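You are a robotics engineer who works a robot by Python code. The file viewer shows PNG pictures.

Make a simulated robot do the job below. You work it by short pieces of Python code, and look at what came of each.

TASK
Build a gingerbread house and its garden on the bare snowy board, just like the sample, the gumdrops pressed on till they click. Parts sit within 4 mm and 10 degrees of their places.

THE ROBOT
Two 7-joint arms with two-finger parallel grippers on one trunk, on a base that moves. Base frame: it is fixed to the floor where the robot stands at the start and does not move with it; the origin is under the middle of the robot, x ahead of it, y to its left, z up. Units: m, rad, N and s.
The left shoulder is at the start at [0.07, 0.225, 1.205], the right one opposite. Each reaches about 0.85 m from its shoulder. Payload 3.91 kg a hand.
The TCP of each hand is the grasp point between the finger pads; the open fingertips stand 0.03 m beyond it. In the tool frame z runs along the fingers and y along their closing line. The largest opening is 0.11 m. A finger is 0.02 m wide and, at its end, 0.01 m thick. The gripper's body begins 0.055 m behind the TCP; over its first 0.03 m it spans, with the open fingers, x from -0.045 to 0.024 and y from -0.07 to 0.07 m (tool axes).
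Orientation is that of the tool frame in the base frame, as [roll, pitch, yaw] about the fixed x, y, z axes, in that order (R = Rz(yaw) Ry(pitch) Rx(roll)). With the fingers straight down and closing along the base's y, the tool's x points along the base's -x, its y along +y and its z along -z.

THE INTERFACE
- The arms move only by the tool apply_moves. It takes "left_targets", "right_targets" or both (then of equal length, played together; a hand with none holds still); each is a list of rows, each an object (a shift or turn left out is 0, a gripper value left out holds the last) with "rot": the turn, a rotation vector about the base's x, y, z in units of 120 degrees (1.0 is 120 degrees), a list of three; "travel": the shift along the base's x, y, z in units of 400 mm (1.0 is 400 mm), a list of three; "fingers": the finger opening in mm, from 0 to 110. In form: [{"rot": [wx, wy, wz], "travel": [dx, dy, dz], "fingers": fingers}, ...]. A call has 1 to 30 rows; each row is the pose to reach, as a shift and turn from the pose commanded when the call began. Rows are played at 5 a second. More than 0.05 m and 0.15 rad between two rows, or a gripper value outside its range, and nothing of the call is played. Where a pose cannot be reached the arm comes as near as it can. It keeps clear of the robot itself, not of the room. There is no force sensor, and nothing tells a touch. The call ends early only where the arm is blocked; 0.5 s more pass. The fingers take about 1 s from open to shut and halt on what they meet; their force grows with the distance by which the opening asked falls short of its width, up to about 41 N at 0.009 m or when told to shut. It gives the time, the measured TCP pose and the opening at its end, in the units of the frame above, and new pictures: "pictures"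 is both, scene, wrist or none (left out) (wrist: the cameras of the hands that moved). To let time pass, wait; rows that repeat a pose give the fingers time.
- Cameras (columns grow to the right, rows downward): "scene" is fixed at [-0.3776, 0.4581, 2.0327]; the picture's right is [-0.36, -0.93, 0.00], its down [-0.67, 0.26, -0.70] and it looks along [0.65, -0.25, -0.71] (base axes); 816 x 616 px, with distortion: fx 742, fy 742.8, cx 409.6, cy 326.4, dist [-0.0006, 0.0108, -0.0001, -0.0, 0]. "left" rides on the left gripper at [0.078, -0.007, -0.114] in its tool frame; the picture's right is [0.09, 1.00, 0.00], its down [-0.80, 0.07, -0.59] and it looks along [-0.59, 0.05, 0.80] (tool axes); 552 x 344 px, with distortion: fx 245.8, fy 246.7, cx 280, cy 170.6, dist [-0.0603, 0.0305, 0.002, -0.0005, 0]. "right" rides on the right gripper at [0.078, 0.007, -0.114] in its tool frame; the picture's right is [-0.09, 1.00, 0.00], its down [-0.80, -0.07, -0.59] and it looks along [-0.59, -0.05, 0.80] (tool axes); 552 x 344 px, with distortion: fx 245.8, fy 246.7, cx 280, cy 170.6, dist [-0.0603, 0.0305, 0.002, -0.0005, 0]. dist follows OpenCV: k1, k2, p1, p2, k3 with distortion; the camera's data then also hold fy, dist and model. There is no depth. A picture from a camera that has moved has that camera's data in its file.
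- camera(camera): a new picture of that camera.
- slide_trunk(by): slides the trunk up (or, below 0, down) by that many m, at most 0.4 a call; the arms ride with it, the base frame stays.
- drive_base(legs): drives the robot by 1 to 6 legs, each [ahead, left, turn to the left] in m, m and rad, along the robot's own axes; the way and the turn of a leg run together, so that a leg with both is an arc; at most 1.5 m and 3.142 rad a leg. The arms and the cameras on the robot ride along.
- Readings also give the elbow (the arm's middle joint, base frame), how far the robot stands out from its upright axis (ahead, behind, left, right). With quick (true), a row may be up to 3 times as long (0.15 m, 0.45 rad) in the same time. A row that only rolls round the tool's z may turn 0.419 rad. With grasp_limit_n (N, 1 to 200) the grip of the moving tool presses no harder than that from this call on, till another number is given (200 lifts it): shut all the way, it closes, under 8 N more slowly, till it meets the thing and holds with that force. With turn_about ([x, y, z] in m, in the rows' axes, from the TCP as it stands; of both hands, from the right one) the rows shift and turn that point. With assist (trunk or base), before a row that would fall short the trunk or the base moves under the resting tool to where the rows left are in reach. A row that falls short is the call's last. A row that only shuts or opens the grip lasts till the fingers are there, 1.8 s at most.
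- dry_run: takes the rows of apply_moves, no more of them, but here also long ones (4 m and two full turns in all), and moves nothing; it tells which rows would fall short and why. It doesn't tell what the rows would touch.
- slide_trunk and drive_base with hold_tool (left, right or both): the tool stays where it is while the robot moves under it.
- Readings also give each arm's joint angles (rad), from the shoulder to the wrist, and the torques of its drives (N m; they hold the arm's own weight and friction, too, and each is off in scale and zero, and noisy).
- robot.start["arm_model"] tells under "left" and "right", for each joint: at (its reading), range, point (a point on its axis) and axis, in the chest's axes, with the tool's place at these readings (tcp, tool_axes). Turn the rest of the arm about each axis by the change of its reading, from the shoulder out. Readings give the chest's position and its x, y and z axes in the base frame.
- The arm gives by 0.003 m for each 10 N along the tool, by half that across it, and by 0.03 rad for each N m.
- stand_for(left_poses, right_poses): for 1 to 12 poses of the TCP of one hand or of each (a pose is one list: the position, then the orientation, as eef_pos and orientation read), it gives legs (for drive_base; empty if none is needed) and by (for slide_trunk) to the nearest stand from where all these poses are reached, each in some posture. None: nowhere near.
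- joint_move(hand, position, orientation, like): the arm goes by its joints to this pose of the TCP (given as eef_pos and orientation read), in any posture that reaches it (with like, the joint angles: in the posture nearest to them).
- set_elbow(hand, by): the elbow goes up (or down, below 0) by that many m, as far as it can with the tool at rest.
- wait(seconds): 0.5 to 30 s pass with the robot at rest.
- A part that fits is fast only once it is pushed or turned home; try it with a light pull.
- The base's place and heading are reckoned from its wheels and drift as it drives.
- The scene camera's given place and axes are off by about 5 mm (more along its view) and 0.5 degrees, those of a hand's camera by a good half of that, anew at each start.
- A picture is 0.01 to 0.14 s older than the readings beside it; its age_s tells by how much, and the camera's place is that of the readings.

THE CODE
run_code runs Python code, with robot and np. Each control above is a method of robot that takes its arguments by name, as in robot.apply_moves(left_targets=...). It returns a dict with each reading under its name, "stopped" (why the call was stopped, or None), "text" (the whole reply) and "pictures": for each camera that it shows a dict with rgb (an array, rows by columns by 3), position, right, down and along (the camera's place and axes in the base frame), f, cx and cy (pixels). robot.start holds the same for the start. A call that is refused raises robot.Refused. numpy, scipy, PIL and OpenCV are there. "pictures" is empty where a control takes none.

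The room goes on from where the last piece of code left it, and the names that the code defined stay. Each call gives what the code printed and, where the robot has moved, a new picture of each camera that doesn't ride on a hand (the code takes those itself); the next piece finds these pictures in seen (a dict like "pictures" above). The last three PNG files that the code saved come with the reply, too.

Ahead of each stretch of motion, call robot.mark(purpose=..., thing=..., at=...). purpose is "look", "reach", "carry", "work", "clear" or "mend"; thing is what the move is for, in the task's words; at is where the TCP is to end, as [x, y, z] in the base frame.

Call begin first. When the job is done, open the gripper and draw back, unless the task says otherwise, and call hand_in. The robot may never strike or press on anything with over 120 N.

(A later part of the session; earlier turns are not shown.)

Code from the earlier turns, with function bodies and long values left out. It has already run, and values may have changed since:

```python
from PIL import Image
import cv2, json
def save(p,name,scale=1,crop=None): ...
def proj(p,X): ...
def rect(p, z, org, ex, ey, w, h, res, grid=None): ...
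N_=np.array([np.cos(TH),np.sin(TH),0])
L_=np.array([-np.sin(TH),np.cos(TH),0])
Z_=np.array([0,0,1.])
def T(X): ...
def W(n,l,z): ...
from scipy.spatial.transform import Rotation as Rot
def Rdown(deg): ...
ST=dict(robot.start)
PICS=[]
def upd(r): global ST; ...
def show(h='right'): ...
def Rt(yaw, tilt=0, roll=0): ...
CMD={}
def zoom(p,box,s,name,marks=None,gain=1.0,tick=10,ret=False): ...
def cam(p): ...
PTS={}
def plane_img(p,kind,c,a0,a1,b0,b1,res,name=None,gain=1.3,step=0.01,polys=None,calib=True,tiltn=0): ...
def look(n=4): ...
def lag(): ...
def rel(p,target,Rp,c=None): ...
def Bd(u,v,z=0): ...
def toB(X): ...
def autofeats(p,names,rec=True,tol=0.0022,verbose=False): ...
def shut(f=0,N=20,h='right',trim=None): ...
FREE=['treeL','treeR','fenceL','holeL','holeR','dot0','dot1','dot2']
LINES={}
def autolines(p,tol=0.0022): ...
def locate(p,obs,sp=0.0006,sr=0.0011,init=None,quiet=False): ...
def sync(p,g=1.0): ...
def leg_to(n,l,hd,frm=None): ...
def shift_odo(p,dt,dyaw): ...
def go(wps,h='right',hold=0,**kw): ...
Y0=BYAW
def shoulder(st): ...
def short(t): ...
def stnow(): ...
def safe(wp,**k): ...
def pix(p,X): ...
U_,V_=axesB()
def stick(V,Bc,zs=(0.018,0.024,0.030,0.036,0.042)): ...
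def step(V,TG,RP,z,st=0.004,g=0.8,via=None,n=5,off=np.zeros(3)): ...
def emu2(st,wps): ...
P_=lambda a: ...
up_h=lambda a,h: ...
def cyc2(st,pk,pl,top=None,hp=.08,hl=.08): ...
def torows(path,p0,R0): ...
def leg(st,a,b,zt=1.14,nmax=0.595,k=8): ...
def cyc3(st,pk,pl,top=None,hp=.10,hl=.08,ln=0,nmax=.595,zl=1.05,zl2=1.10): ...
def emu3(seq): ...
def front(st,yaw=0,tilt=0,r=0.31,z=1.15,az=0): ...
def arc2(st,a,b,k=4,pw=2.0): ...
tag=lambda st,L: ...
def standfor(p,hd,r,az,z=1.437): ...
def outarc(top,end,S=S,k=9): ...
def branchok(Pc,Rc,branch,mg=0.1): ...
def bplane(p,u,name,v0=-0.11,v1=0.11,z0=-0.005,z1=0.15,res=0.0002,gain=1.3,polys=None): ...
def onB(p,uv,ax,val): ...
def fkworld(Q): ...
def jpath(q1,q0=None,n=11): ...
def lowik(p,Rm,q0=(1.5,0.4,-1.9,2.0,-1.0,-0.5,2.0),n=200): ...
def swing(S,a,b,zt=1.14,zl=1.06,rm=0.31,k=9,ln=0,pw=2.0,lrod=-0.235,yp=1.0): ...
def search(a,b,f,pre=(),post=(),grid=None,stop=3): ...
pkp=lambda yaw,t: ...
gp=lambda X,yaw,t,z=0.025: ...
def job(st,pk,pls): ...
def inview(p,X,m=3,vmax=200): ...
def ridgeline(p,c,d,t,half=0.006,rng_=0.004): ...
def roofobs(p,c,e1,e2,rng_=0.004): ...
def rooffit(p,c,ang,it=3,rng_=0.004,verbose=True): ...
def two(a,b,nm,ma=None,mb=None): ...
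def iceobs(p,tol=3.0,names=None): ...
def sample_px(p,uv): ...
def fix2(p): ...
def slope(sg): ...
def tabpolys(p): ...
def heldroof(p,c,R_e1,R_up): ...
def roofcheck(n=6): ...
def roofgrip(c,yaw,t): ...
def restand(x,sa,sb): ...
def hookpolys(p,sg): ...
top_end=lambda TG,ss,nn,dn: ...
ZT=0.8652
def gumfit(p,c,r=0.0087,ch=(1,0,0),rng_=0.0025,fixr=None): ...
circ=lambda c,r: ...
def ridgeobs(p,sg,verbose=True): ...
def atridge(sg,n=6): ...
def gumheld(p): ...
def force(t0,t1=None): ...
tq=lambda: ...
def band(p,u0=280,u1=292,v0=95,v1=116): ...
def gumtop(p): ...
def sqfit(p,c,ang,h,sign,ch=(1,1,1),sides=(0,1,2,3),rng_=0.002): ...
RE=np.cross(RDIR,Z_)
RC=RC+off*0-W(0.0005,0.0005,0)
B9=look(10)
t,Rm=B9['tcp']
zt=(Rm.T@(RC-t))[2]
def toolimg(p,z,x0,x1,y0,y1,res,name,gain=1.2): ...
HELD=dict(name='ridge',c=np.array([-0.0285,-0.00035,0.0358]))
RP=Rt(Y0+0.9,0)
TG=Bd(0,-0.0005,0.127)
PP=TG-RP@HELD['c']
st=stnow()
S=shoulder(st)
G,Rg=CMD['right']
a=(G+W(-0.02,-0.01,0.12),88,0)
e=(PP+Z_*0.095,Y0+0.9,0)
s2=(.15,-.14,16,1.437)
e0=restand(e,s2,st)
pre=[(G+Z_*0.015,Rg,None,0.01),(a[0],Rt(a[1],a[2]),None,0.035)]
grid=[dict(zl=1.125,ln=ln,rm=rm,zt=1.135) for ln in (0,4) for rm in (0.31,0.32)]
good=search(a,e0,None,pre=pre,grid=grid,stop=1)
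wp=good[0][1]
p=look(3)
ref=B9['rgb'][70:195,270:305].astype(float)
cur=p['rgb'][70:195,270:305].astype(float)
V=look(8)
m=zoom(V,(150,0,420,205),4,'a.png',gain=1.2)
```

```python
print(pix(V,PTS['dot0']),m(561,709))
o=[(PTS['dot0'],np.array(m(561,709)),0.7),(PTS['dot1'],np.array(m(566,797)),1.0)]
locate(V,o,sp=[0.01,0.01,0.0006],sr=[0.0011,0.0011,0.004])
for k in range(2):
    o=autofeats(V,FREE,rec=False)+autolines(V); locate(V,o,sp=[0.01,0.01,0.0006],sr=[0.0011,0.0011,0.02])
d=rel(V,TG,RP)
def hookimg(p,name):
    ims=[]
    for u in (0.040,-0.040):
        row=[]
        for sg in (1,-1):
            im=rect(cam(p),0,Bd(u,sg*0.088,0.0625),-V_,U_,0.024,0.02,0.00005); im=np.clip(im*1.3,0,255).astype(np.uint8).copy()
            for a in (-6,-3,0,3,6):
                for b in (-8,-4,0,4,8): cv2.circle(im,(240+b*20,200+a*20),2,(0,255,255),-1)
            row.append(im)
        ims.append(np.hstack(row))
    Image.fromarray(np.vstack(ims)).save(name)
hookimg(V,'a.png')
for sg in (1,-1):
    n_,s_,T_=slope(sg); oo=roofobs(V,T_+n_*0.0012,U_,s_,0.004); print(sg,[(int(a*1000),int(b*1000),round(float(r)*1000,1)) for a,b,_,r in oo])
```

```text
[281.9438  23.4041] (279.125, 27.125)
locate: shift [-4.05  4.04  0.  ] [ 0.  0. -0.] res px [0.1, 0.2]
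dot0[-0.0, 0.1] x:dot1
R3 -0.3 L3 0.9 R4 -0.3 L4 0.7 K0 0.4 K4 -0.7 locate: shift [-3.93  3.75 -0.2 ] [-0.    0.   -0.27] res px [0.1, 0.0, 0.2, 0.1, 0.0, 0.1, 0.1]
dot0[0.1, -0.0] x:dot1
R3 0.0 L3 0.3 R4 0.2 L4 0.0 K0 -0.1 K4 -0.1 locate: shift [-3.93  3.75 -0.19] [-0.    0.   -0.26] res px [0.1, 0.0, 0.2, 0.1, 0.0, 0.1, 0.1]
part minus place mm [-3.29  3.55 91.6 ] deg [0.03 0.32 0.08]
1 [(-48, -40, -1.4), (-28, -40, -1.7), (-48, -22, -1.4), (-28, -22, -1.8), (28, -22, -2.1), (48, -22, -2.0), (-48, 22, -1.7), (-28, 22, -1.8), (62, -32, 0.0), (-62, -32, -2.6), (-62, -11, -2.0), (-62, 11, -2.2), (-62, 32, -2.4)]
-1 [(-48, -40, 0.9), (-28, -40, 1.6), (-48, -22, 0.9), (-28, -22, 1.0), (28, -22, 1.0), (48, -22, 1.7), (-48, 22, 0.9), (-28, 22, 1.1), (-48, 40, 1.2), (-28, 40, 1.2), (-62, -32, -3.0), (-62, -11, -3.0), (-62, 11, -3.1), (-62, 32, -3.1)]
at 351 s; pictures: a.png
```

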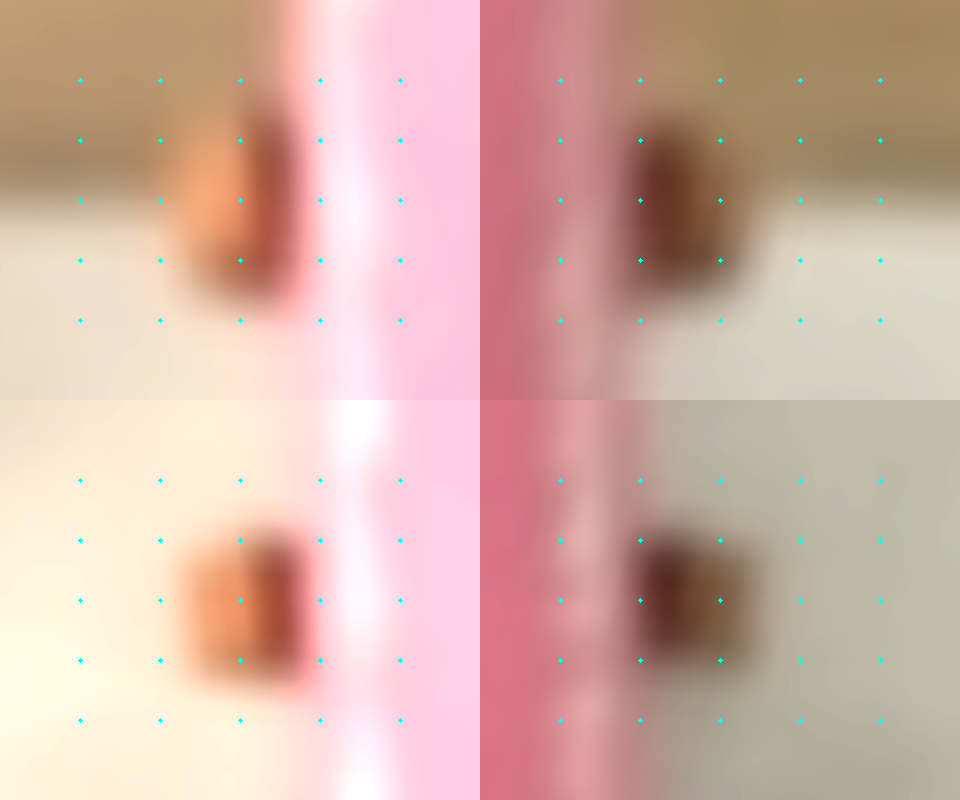

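```python
fit=V['fit']; shift_odo(V,fit[0]-V['tcp'][0],np.radians(-0.2)); V['fit']=fit
TG=Bd(-0.0003,0.0003,0.127); RP=Rt(Y0+0.5,0); PP=TG-RP@HELD['c']
CMD['right']=(CMD['right'][0],Rt(np.degrees(np.arctan2(*T(-CMD['right'][1][:,0])[[1,0]])),0))
wp=[(PP+Z_*0.035,RP,None,0.025),(PP+Z_*0.019,RP,None,0.008)]
if safe(wp):
    go(wp); lag(); show(); V=look(10)
    o=autofeats(V,FREE,rec=False,tol=0.004)+autolines(V,0.003); locate(V,o,sp=[0.004,0.004,0.0007],sr=[0.0011,0.0011,0.01])
    o=autofeats(V,FREE,rec=False)+autolines(V); locate(V,o,sp=[0.004,0.004,0.0007],sr=[0.0011,0.0011,0.01]); d=rel(V,TG,RP)
    hookimg(V,'b.png'); m=zoom(V,(150,0,420,205),4,'a.png',gain=1.2)
    for sg in (1,-1):
        n_,s_,T_=slope(sg); oo=roofobs(V,T_+n_*0.0012,U_,s_,0.004); print(sg,[(int(a*1000),int(b*1000),round(float(r)*1000,1)) for a,b,_,r in oo])
```

```text
true-cmd mm [-2.6  3.9  2.1] deg [-0.03  0.42  0.02] w 0.0233 t 352.6 tq [-4.03, 6.8, 6.34, -2.58, 0.09, 0.01, -0.03]
right t=352.6 nlz [ 0.3939 -0.7855  1.0482] rpy [-0.09  0.34 -1.26] w 0.0233 q [ 1.23  2.13 -1.98  1.42 -0.9   0.27  1.22] trunk 1.437
dot0[-1.8, 1.0] x:dot1
R2 -0.6 R3 -0.5 L3 1.3 R4 -0.4 L4 1.3 K0 -1.7 K4 -1.5 locate: shift [ 1.85 -0.94 -0.6 ] [-0.   -0.    0.04] res px [0.0, 0.0, 0.1, 0.1, 0.1, 0.1, 0.1, 0.0]
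dot0[0.0, -0.0] x:dot1
R3 0.1 L3 0.1 R4 0.2 L4 0.2 K0 -0.2 K4 -0.1 locate: shift [ 1.86 -0.94 -0.57] [-0.   -0.    0.05] res px [0.0, 0.1, 0.1, 0.1, 0.1, 0.1, 0.1]
part minus place mm [-0.96  2.96 20.34] deg [-0.04  0.42  0.07]
1 [(-48, -40, -2.1), (-28, -40, -2.4), (-48, -22, -2.2), (-28, -22, -2.5), (-48, 22, -2.1), (-28, 22, -2.2), (-48, 40, -2.0), (62, -32, 0.4), (-62, -32, -2.7), (-62, -11, -2.1), (-62, 11, -2.9), (-62, 32, -2.4)]
-1 [(-48, -40, 0.8), (-48, -22, 0.9), (-28, -22, 1.0), (-48, 22, 1.1), (-28, 22, 1.1), (-48, 40, 1.2), (-62, -32, -3.2), (-62, -11, -3.4), (-62, 11, -3.4), (-62, 32, -3.5)]
at 353 s; pictures: scene, b.png, a.png
```

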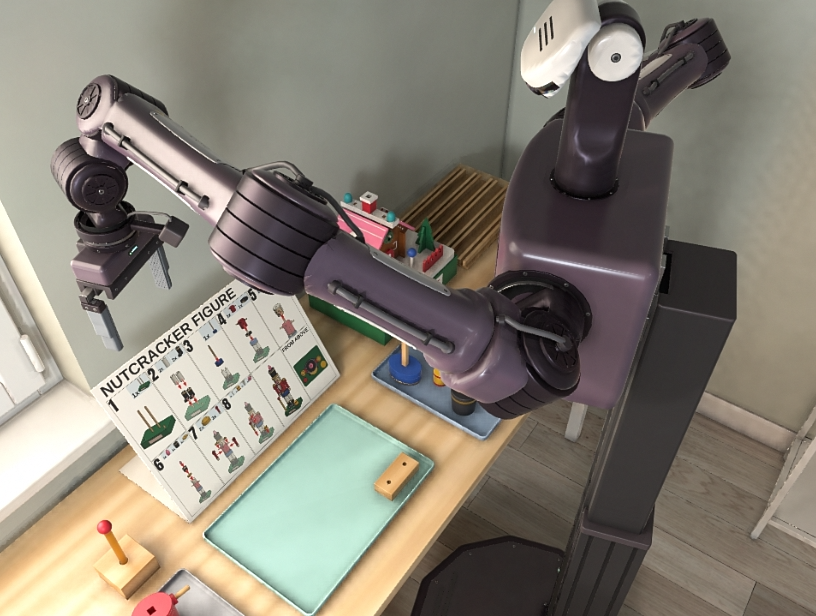

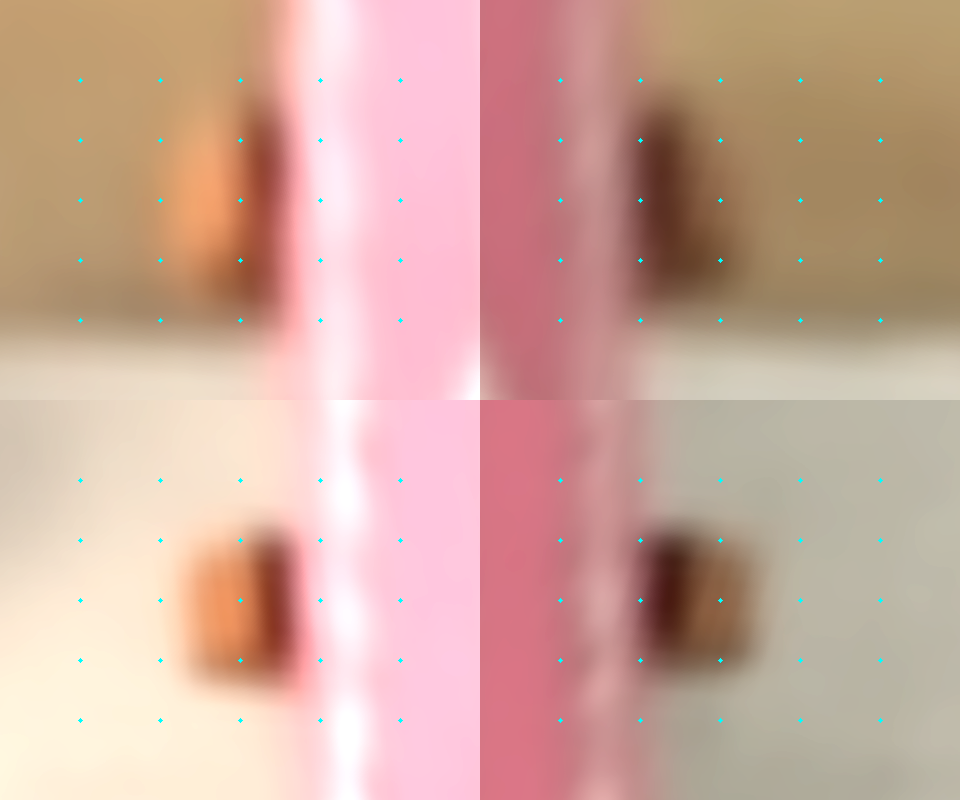

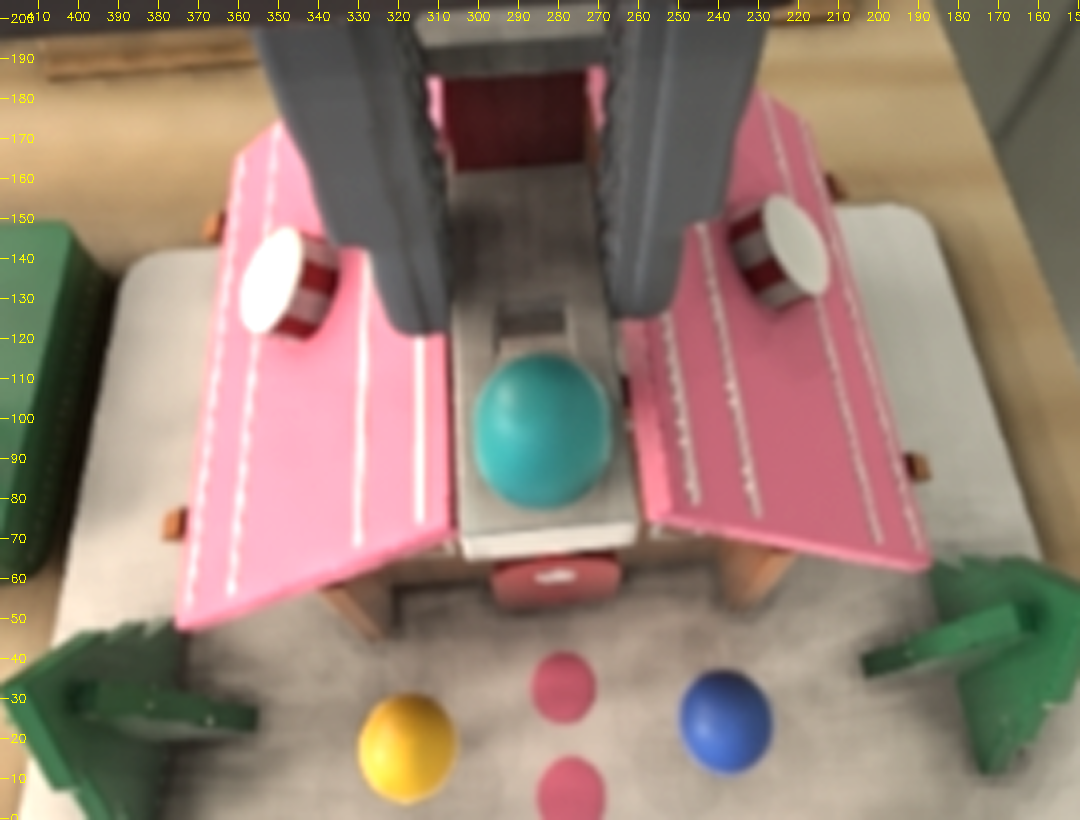

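```python
import inspect
print(HELD)
show()
```

```text
{'name': 'ridge', 'c': array([-0.0285, -0.0003,  0.0358])}
right t=352.6 nlz [ 0.3939 -0.7855  1.0482] rpy [-0.09  0.34 -1.26] w 0.0233 q [ 1.23  2.13 -1.98  1.42 -0.9   0.27  1.22] trunk 1.437
at 353 s; pictures: none, as the robot has not moved
```

```python
save(V,'a.png',2)
hookimg(V,'b.png')
print(FREE)
rel(V,TG,RP); lag()
```

```text
['dot0', 'dot1', 'dot2']
part minus place mm [-0.96  2.96 20.34] deg [-0.04  0.42  0.07]
true-cmd mm [-2.6  3.9  2.1] deg [-0.03  0.42  0.02] w 0.0233 t 352.6 tq [-4.03, 6.8, 6.34, -2.58, 0.09, 0.01, -0.03]
at 353 s; pictures: a.png, b.png
```

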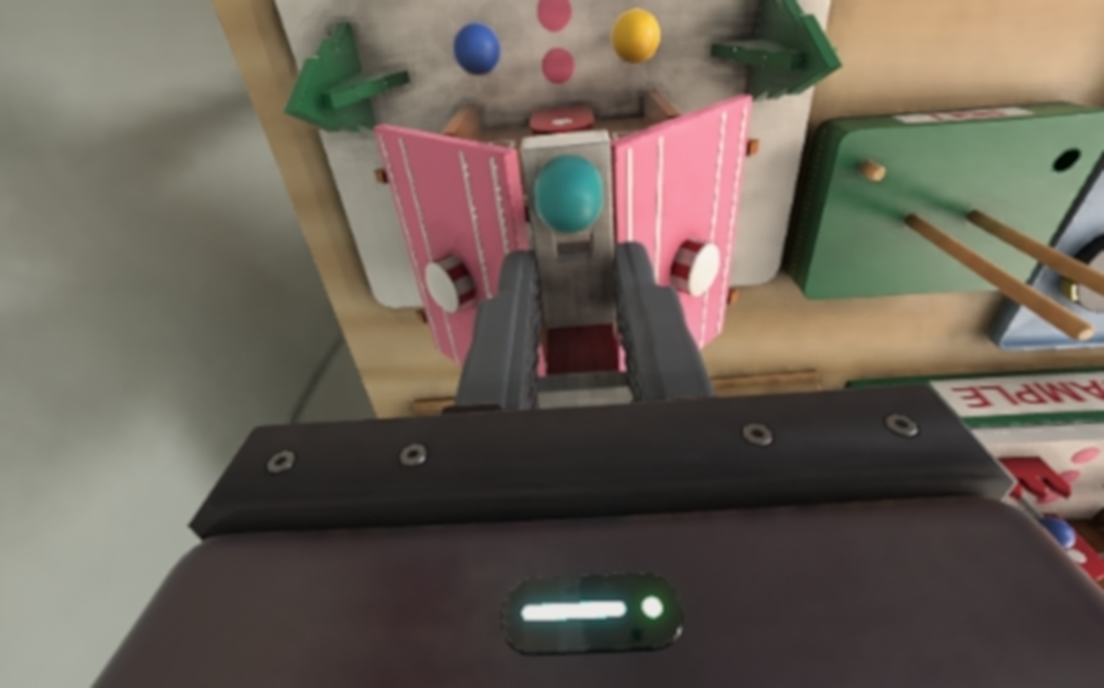

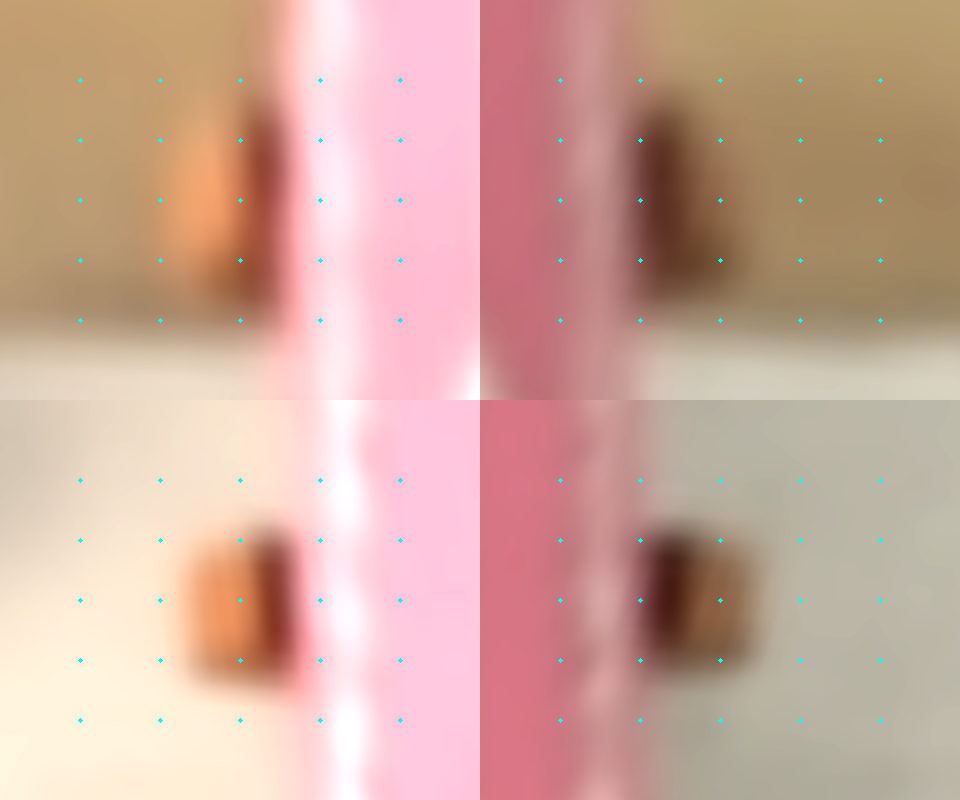

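```python
TG=Bd(-0.0007,0.0009,0.127)
robot.mark(purpose='carry',thing='ridge with gumdrops and chimney onto the gable tabs',at=(TG-RP@HELD['c']).tolist())
sync(V)
wp=[(TG+Z_*0.0128-RP@HELD['c'],RP,None,0.004)]
if safe(wp): go(wp)
V2=look(6); o=autofeats(V2,FREE,rec=False)+autolines(V2); print(len(o))
locate(V2,o,sp=[0.0015,0.0015,0.0007]); rel(V2,TG,RP); lag(); show()
save(V2,'a.png',2); hookimg(V2,'b.png'); zoom(V2,(250,50,320,140),10,'c.png',gain=1.5)
```

```text
dot0[-1.2, 0.9]
R3 -0.9 L3 1.3 R4 -0.7 L4 1.2 K0 -1.0 6
locate: shift [ 1.16 -0.95 -0.31] [-0.01 -0.01 -0.01] res px [0.1, 0.1, 0.1, 0.1, 0.1, 0.0]
part minus place mm [-0.59 -0.57 12.44] deg [-0.11 -0.19  0.09]
true-cmd mm [-1.9  0.4 -0.2] deg [-0.1  -0.19  0.1 ] w 0.0233 t 353.7 tq [-3.4, 5.6, 5.64, -2.97, 0.16, -0.08, 0.01]
right t=353.7 nlz [ 0.3942 -0.7893  1.04  ] rpy [-0.09 -0.17 -1.15] w 0.0233 q [ 1.24  2.12 -2.02  1.4  -0.87  0.28  1.22] trunk 1.437
at 354 s; pictures: scene, a.png, b.png, c.png
```

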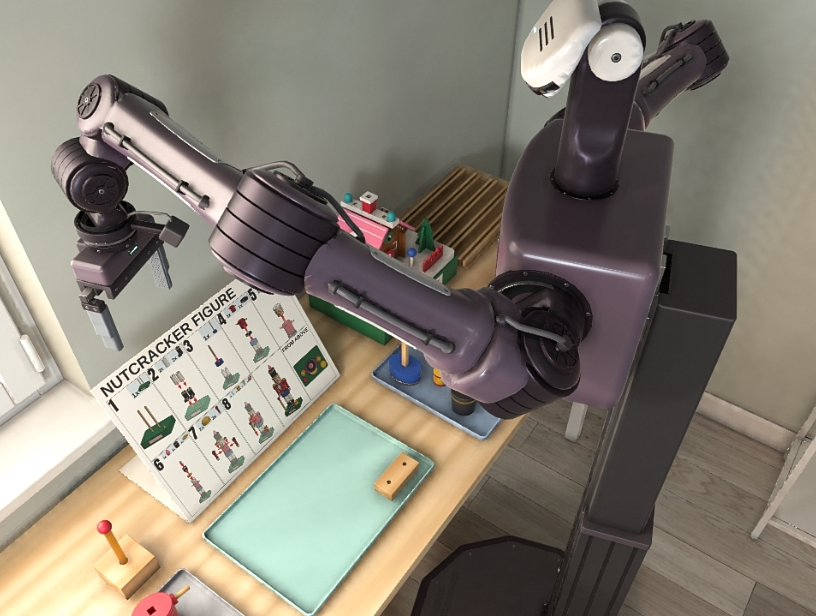

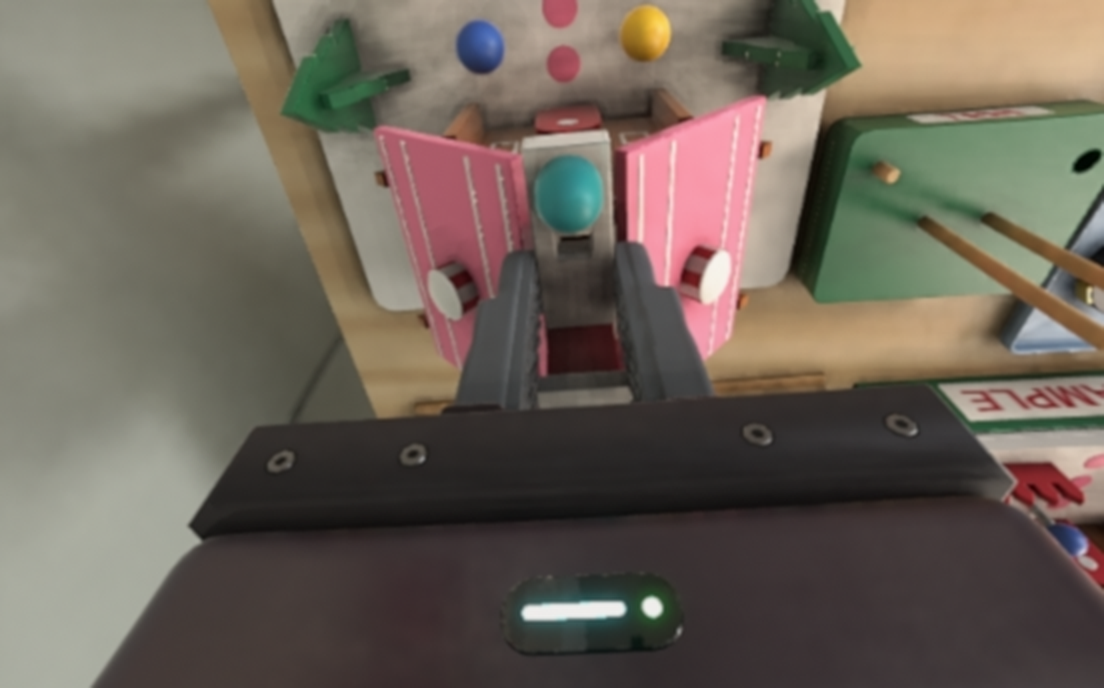

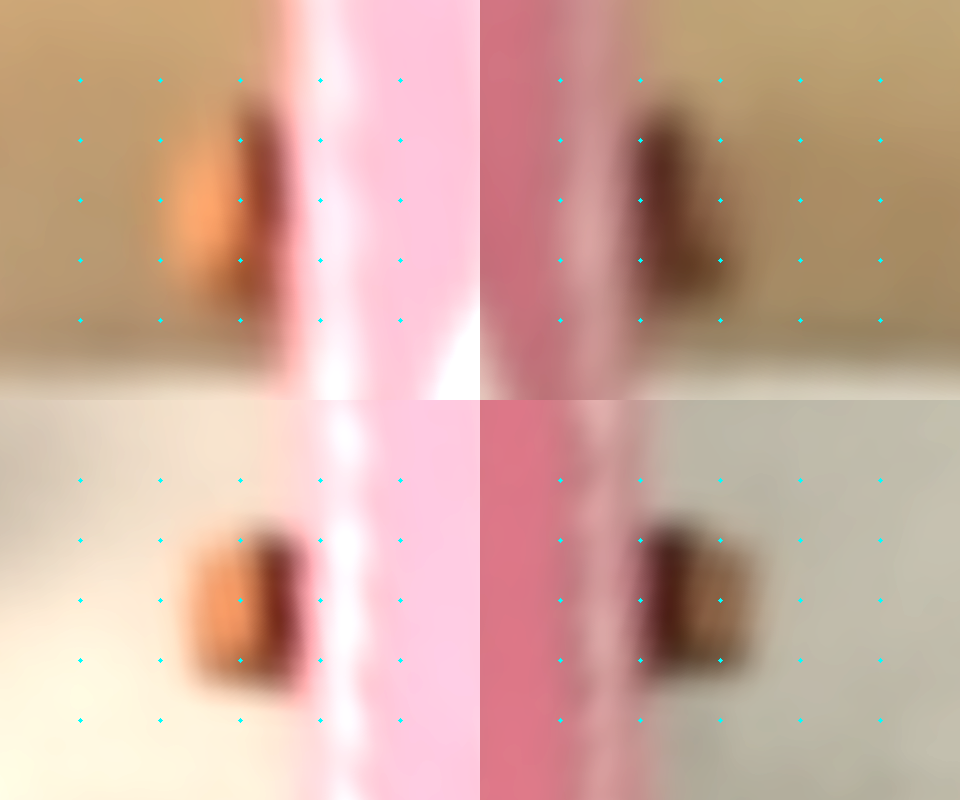

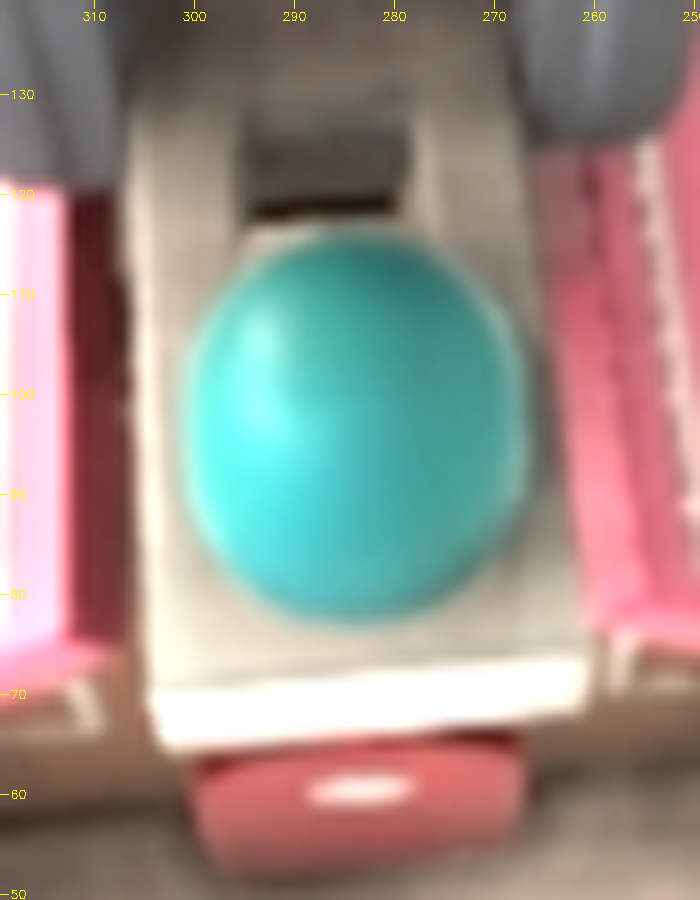

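```python
tq0=tq()
c,Rc=CMD['right']
go([(c+N_*0.0005+L_*0.0005-Z_*0.0008,Rc,None,0.002),(c+N_*0.0005+L_*0.0005-Z_*0.0055,Rc,None,0.002)])
force(tq0)
V3=look(6); o=autofeats(V3,FREE,rec=False)+autolines(V3); print(len(o))
locate(V3,o,sp=[0.0015,0.0015,0.0007]); rel(V3,TG,RP); lag(); show()
save(V3,'a.png',2); 
a=zoom(V2,(250,50,320,140),8,None,gain=1.5,ret=True); b=zoom(V3,(250,50,320,140),8,None,gain=1.5,ret=True)
Image.fromarray(np.hstack([a,b])).save('c.png')
```

```text
force [-0.3 -0.9 11.6]
dot0[-1.5, 1.0] x:dot1
R3 -0.9 L3 1.2 R4 -0.9 L4 1.1 K0 -1.7 K4 -1.7 7
locate: shift [ 1.53 -0.97 -0.08] [-0.   -0.01 -0.  ] res px [0.0, 0.0, 0.1, 0.1, 0.1, 0.1, 0.1]
part minus place mm [-0.61 -0.68 12.28] deg [-0.38 -0.04 -0.09]
true-cmd mm [-2.7  0.1  5. ] deg [-0.37 -0.03 -0.09] w 0.0233 t 354.7 tq [-2.87, 3.59, 3.17, -1.32, -0.02, 0.44, 0.01]
right t=354.7 nlz [ 0.3938 -0.7892  1.0398] rpy [-0.38 -0.06 -1.26] w 0.0233 q [ 1.25  2.11 -2.02  1.4  -0.86  0.28  1.22] trunk 1.438
at 355 s; pictures: scene, a.png, c.png
```

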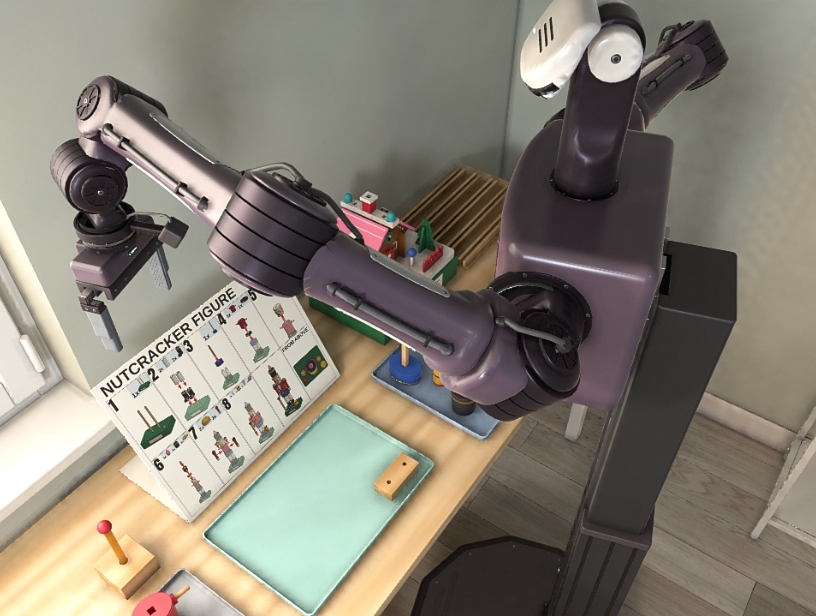

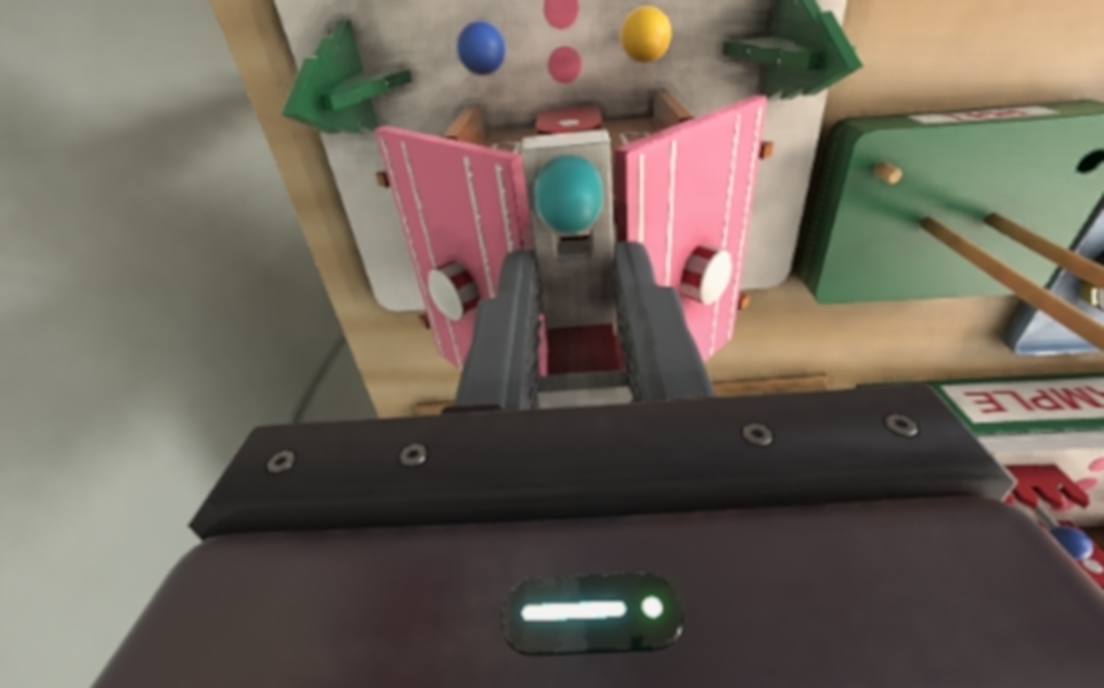

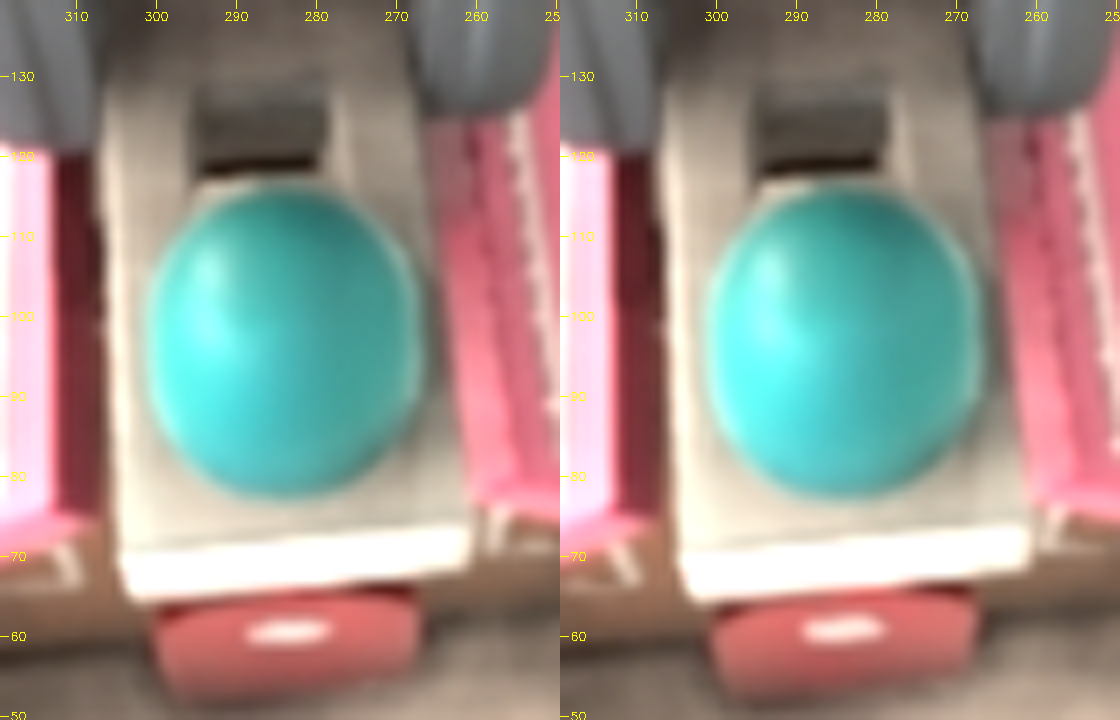

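```python
print(len(PICS))
for i in range(max(0,len(PICS)-32),len(PICS)):
    p=PICS[i]
    try:
        t,Rm=p.get('fit',p['tcp']); print(i,np.round(toB(t),4),np.round(np.degrees(Rot.from_matrix(Rm@Rdown(Y0).T).as_rotvec()),1),'fit' in p,p.get('t'))
    except Exception as e: print(i,e)
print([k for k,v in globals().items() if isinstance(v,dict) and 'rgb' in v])
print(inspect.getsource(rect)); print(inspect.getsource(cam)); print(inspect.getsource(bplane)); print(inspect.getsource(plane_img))
```

```text
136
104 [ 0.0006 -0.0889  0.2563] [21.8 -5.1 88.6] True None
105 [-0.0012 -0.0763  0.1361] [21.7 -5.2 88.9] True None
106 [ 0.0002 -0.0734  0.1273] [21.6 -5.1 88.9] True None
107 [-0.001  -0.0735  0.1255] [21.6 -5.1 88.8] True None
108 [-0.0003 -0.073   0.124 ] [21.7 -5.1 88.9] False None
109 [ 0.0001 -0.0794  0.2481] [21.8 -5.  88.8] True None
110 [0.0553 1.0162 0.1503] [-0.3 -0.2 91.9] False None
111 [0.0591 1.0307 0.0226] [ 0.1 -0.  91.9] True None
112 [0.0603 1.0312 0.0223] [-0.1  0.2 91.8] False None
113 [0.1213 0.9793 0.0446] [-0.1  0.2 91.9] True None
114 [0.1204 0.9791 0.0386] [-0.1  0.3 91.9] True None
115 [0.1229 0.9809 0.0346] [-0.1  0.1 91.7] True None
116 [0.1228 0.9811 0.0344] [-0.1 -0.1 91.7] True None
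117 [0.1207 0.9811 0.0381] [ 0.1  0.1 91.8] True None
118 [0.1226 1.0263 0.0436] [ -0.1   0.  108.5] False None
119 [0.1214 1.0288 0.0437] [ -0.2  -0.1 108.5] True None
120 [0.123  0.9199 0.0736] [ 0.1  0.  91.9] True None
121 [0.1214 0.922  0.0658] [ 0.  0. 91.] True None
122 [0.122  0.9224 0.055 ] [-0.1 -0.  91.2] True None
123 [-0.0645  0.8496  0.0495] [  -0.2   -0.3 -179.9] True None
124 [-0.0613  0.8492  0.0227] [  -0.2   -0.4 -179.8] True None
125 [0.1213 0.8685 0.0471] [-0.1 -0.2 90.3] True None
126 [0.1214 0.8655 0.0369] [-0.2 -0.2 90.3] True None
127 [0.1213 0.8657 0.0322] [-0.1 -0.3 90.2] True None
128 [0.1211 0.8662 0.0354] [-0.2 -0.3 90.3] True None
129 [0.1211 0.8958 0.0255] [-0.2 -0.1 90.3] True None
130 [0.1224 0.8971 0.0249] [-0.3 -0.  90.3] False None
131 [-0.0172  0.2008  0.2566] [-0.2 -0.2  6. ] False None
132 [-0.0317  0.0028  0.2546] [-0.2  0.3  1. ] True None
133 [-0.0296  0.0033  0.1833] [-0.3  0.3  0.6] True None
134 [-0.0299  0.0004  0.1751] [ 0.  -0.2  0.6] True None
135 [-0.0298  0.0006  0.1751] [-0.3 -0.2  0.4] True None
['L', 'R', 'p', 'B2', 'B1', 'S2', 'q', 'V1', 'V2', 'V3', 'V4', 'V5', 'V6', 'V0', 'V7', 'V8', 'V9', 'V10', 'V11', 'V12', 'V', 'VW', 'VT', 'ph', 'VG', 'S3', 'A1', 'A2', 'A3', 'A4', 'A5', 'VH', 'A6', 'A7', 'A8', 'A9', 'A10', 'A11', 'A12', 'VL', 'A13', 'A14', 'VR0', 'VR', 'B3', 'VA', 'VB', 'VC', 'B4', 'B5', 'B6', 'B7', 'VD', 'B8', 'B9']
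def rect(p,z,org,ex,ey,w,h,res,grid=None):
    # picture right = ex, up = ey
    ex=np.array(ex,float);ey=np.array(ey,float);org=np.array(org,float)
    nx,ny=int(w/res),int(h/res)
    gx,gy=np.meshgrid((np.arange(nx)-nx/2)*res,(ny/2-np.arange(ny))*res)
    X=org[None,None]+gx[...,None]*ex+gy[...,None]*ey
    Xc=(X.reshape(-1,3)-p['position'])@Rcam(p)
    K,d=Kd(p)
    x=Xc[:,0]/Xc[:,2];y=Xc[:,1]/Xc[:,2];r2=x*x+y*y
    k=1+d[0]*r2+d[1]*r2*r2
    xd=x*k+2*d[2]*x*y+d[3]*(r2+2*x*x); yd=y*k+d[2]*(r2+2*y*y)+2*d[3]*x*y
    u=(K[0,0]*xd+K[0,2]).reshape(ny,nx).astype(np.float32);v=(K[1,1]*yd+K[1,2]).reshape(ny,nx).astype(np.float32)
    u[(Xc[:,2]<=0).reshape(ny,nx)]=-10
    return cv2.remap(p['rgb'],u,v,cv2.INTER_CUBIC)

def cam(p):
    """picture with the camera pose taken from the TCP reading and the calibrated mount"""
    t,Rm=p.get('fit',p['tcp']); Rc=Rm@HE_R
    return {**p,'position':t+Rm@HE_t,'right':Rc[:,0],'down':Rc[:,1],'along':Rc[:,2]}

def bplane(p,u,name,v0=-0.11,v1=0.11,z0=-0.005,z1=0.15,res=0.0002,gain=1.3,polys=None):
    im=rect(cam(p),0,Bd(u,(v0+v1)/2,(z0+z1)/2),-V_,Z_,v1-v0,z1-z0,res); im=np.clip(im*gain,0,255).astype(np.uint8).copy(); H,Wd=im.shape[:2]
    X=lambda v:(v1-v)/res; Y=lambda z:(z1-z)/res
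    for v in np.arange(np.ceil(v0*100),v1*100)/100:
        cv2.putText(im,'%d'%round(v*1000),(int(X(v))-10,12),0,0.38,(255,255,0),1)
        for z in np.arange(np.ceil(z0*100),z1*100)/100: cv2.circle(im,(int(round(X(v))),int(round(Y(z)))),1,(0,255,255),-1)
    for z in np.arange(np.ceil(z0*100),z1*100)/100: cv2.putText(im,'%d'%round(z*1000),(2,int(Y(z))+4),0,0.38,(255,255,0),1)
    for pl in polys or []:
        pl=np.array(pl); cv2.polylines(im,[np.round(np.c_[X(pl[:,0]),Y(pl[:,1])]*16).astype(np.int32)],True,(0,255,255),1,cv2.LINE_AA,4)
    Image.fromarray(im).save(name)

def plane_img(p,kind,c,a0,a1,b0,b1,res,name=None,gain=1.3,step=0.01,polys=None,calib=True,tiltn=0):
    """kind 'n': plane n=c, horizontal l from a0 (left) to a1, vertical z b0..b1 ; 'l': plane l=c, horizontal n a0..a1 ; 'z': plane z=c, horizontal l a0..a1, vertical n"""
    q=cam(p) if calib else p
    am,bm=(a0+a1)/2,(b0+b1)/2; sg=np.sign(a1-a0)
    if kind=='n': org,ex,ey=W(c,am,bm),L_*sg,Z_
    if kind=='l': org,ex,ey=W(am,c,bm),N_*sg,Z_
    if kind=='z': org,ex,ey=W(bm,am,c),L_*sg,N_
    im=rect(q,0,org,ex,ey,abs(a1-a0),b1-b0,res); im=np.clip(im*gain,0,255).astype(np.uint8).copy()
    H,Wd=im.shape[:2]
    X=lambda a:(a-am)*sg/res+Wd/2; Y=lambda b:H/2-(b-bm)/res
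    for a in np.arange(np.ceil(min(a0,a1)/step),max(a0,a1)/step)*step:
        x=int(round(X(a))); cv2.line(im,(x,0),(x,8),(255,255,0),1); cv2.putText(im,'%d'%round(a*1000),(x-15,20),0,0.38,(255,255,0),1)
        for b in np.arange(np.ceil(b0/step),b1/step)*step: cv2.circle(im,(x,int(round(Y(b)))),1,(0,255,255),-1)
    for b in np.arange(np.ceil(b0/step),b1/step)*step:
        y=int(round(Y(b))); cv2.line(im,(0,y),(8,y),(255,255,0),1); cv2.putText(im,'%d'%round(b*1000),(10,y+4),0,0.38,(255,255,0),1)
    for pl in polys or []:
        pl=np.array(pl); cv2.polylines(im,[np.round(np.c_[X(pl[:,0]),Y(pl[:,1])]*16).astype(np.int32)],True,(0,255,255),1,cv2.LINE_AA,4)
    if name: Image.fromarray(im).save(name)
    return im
at 355 s; pictures: none, as the robot has not moved
```

```python
save(PICS[109],'a.png',2); save(PICS[131],'b.png',2); save(PICS[132],'c.png',2)
```

```text
at 355 s; pictures: a.png, b.png, c.png
```

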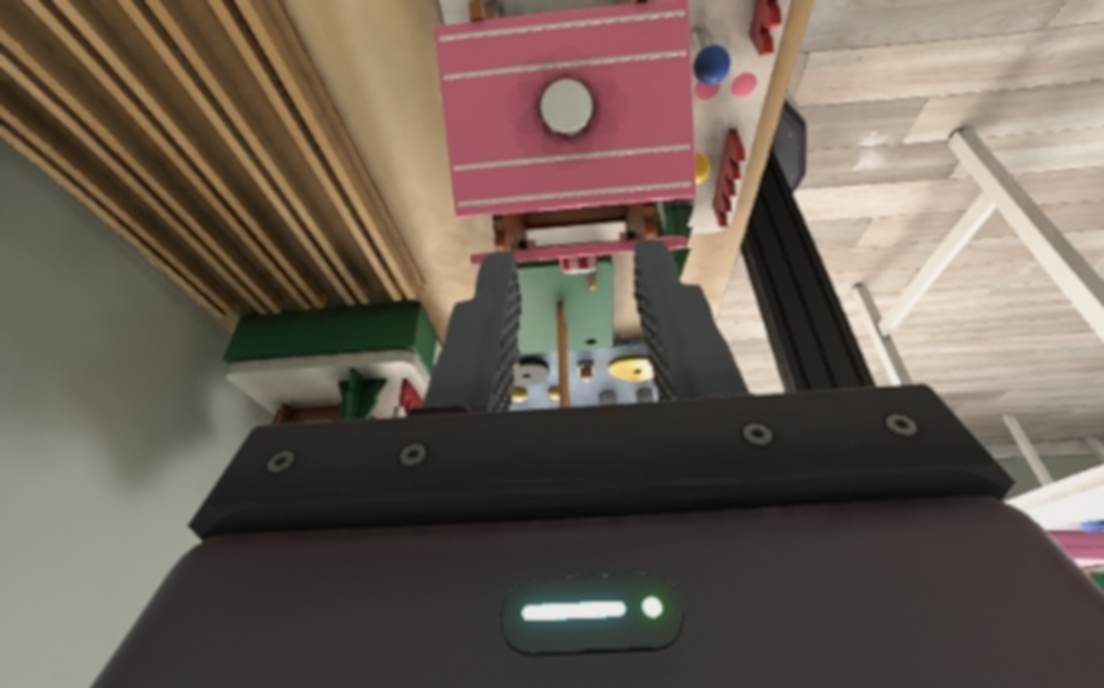

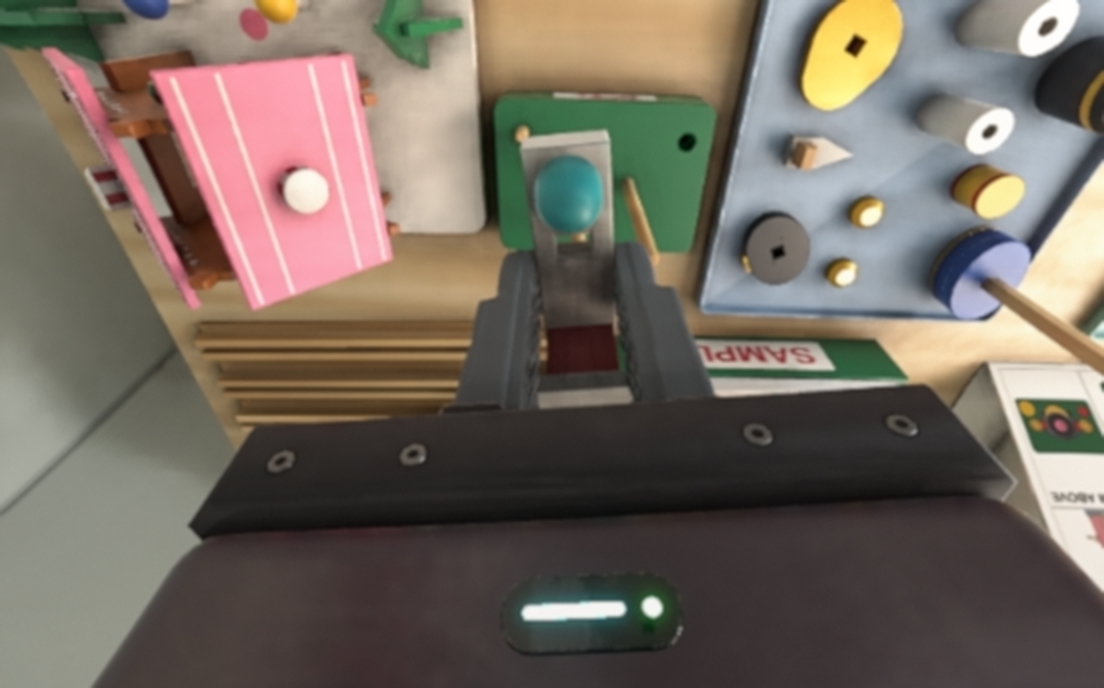

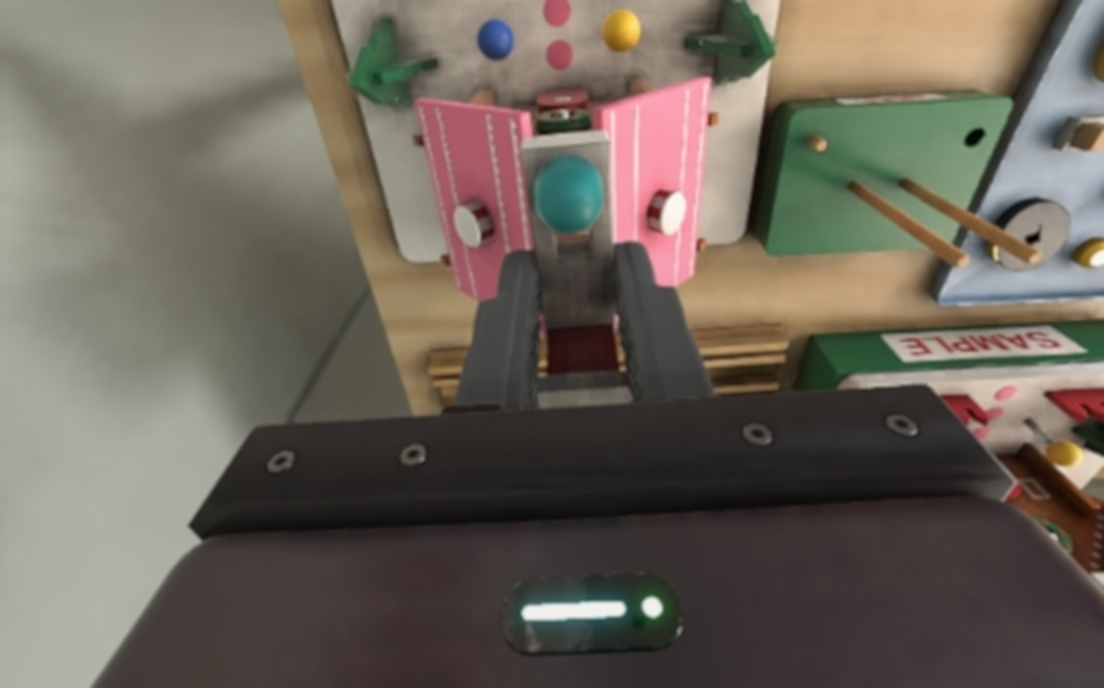

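```python
def tabwire(q,u,v=0,zt=0.139):
    c=[Bd(u+a*0.003,v+b*0.004,zt) for a,b in ((1,1),(1,-1),(-1,-1),(-1,1),(1,1))]
    return proj(q,np.array(c))
p=PICS[131]
o=autofeats(p,FREE,rec=False)+autolines(p,tol=0.004); print(len(o))
ims=[]
for i in (109,131):
    q=cam(PICS[i]); row=[]
    for u in (0.04,-0.04):
        uv=proj(q,Bd(u,0,0.135))[0]; u0,v0=int(uv[0])-18,int(uv[1])-16
        row.append(zoom(PICS[i],(u0,v0,u0+36,v0+32),14,None,marks=[tabwire(q,u)],gain=1.8,ret=True,tick=5))
    ims.append(np.hstack(row))
Image.fromarray(np.vstack(ims)).save('a.png')
print(LINES)
```

```text
x:dot0
L3 -2.4 K4 1.7 2
{'R0': (-0.115, -0.14025, (0, -1)), 'L0': (-0.115, 0.14025, (0, 1)), 'R1': (-0.08, -0.14025, (0, -1)), 'L1': (-0.08, 0.14025, (0, 1)), 'R2': (-0.04, -0.14025, (0, -1)), 'L2': (-0.04, 0.14025, (0, 1)), 'R3': (0.0, -0.14025, (0, -1)), 'L3': (0.0, 0.14025, (0, 1)), 'R4': (0.045, -0.14025, (0, -1)), 'L4': (0.045, 0.14025, (0, 1)), 'F0': (-0.1402, -0.118, (-1, 0)), 'K0': (0.07025, -0.118, (1, 0)), 'F1': (-0.1402, -0.06, (-1, 0)), 'K1': (0.07025, -0.06, (1, 0)), 'F2': (-0.1402, 0.0, (-1, 0)), 'K2': (0.07025, 0.0, (1, 0)), 'F3': (-0.1402, 0.06, (-1, 0)), 'K3': (0.07025, 0.06, (1, 0)), 'F4': (-0.1402, 0.118, (-1, 0)), 'K4': (0.07025, 0.118, (1, 0))}
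at 355 s; pictures: a.png
```

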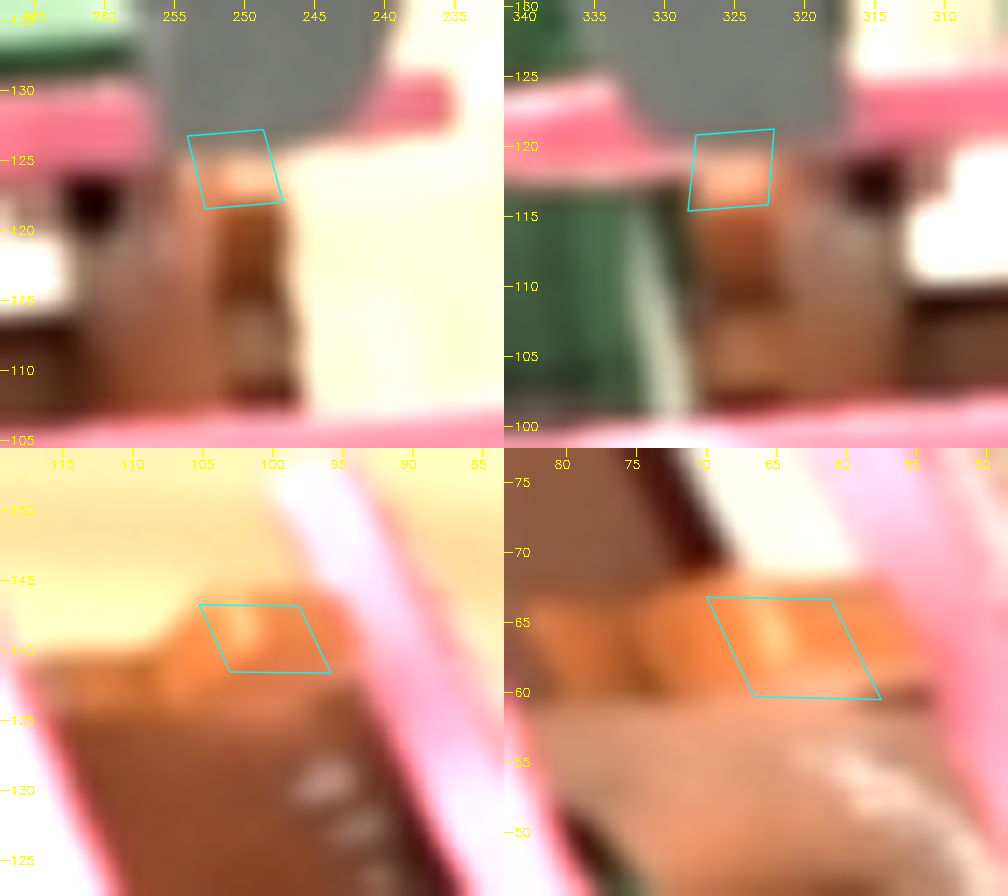

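```python
TG=Bd(-0.0002,0.0007,0.127)
c,Rc=CMD['right']
go([(c+Z_*0.0052,Rc,None,0.003),(c+Z_*0.0058+N_*0.0008+L_*0.0002,Rc,None,0.002)])
force(tq0)
V4=look(6); o=autofeats(V4,FREE,rec=False)+autolines(V4); print(len(o))
locate(V4,o,sp=[0.0015,0.0015,0.0007]); rel(V4,TG,RP); lag(); show()
toolimg(V4,0.0258,-0.005,0.035,-0.016,0.016,0.00005,'a.png',gain=1.5); hookimg(V4,'b.png')
```

```text
force [ 1.6 -2.8 -6. ]
dot0[-1.3, 0.9]
R2 -1.0 R3 -0.9 L3 1.1 R4 -0.7 L4 1.2 K0 -1.5 K4 -1.5 8
locate: shift [ 1.28 -0.94 -0.09] [-0.   -0.01 -0.  ] res px [0.1, 0.1, 0.0, 0.1, 0.1, 0.1, 0.1, 0.1]
part minus place mm [ 0.6   1.12 12.31] deg [-0.08 -0.13  0.06]
true-cmd mm [-1.6  1.2 -0.8] deg [-0.07 -0.12  0.07] w 0.0233 t 355.7 tq [-3.19, 6.86, 5.79, -2.64, 0.1, -0.03, -0.07]
right t=355.7 nlz [ 0.3956 -0.7871  1.0396] rpy [-0.03 -0.11 -1.2 ] w 0.0233 q [ 1.24  2.12 -2.01  1.41 -0.87  0.27  1.22] trunk 1.4374
at 356 s; pictures: scene, a.png, b.png
```

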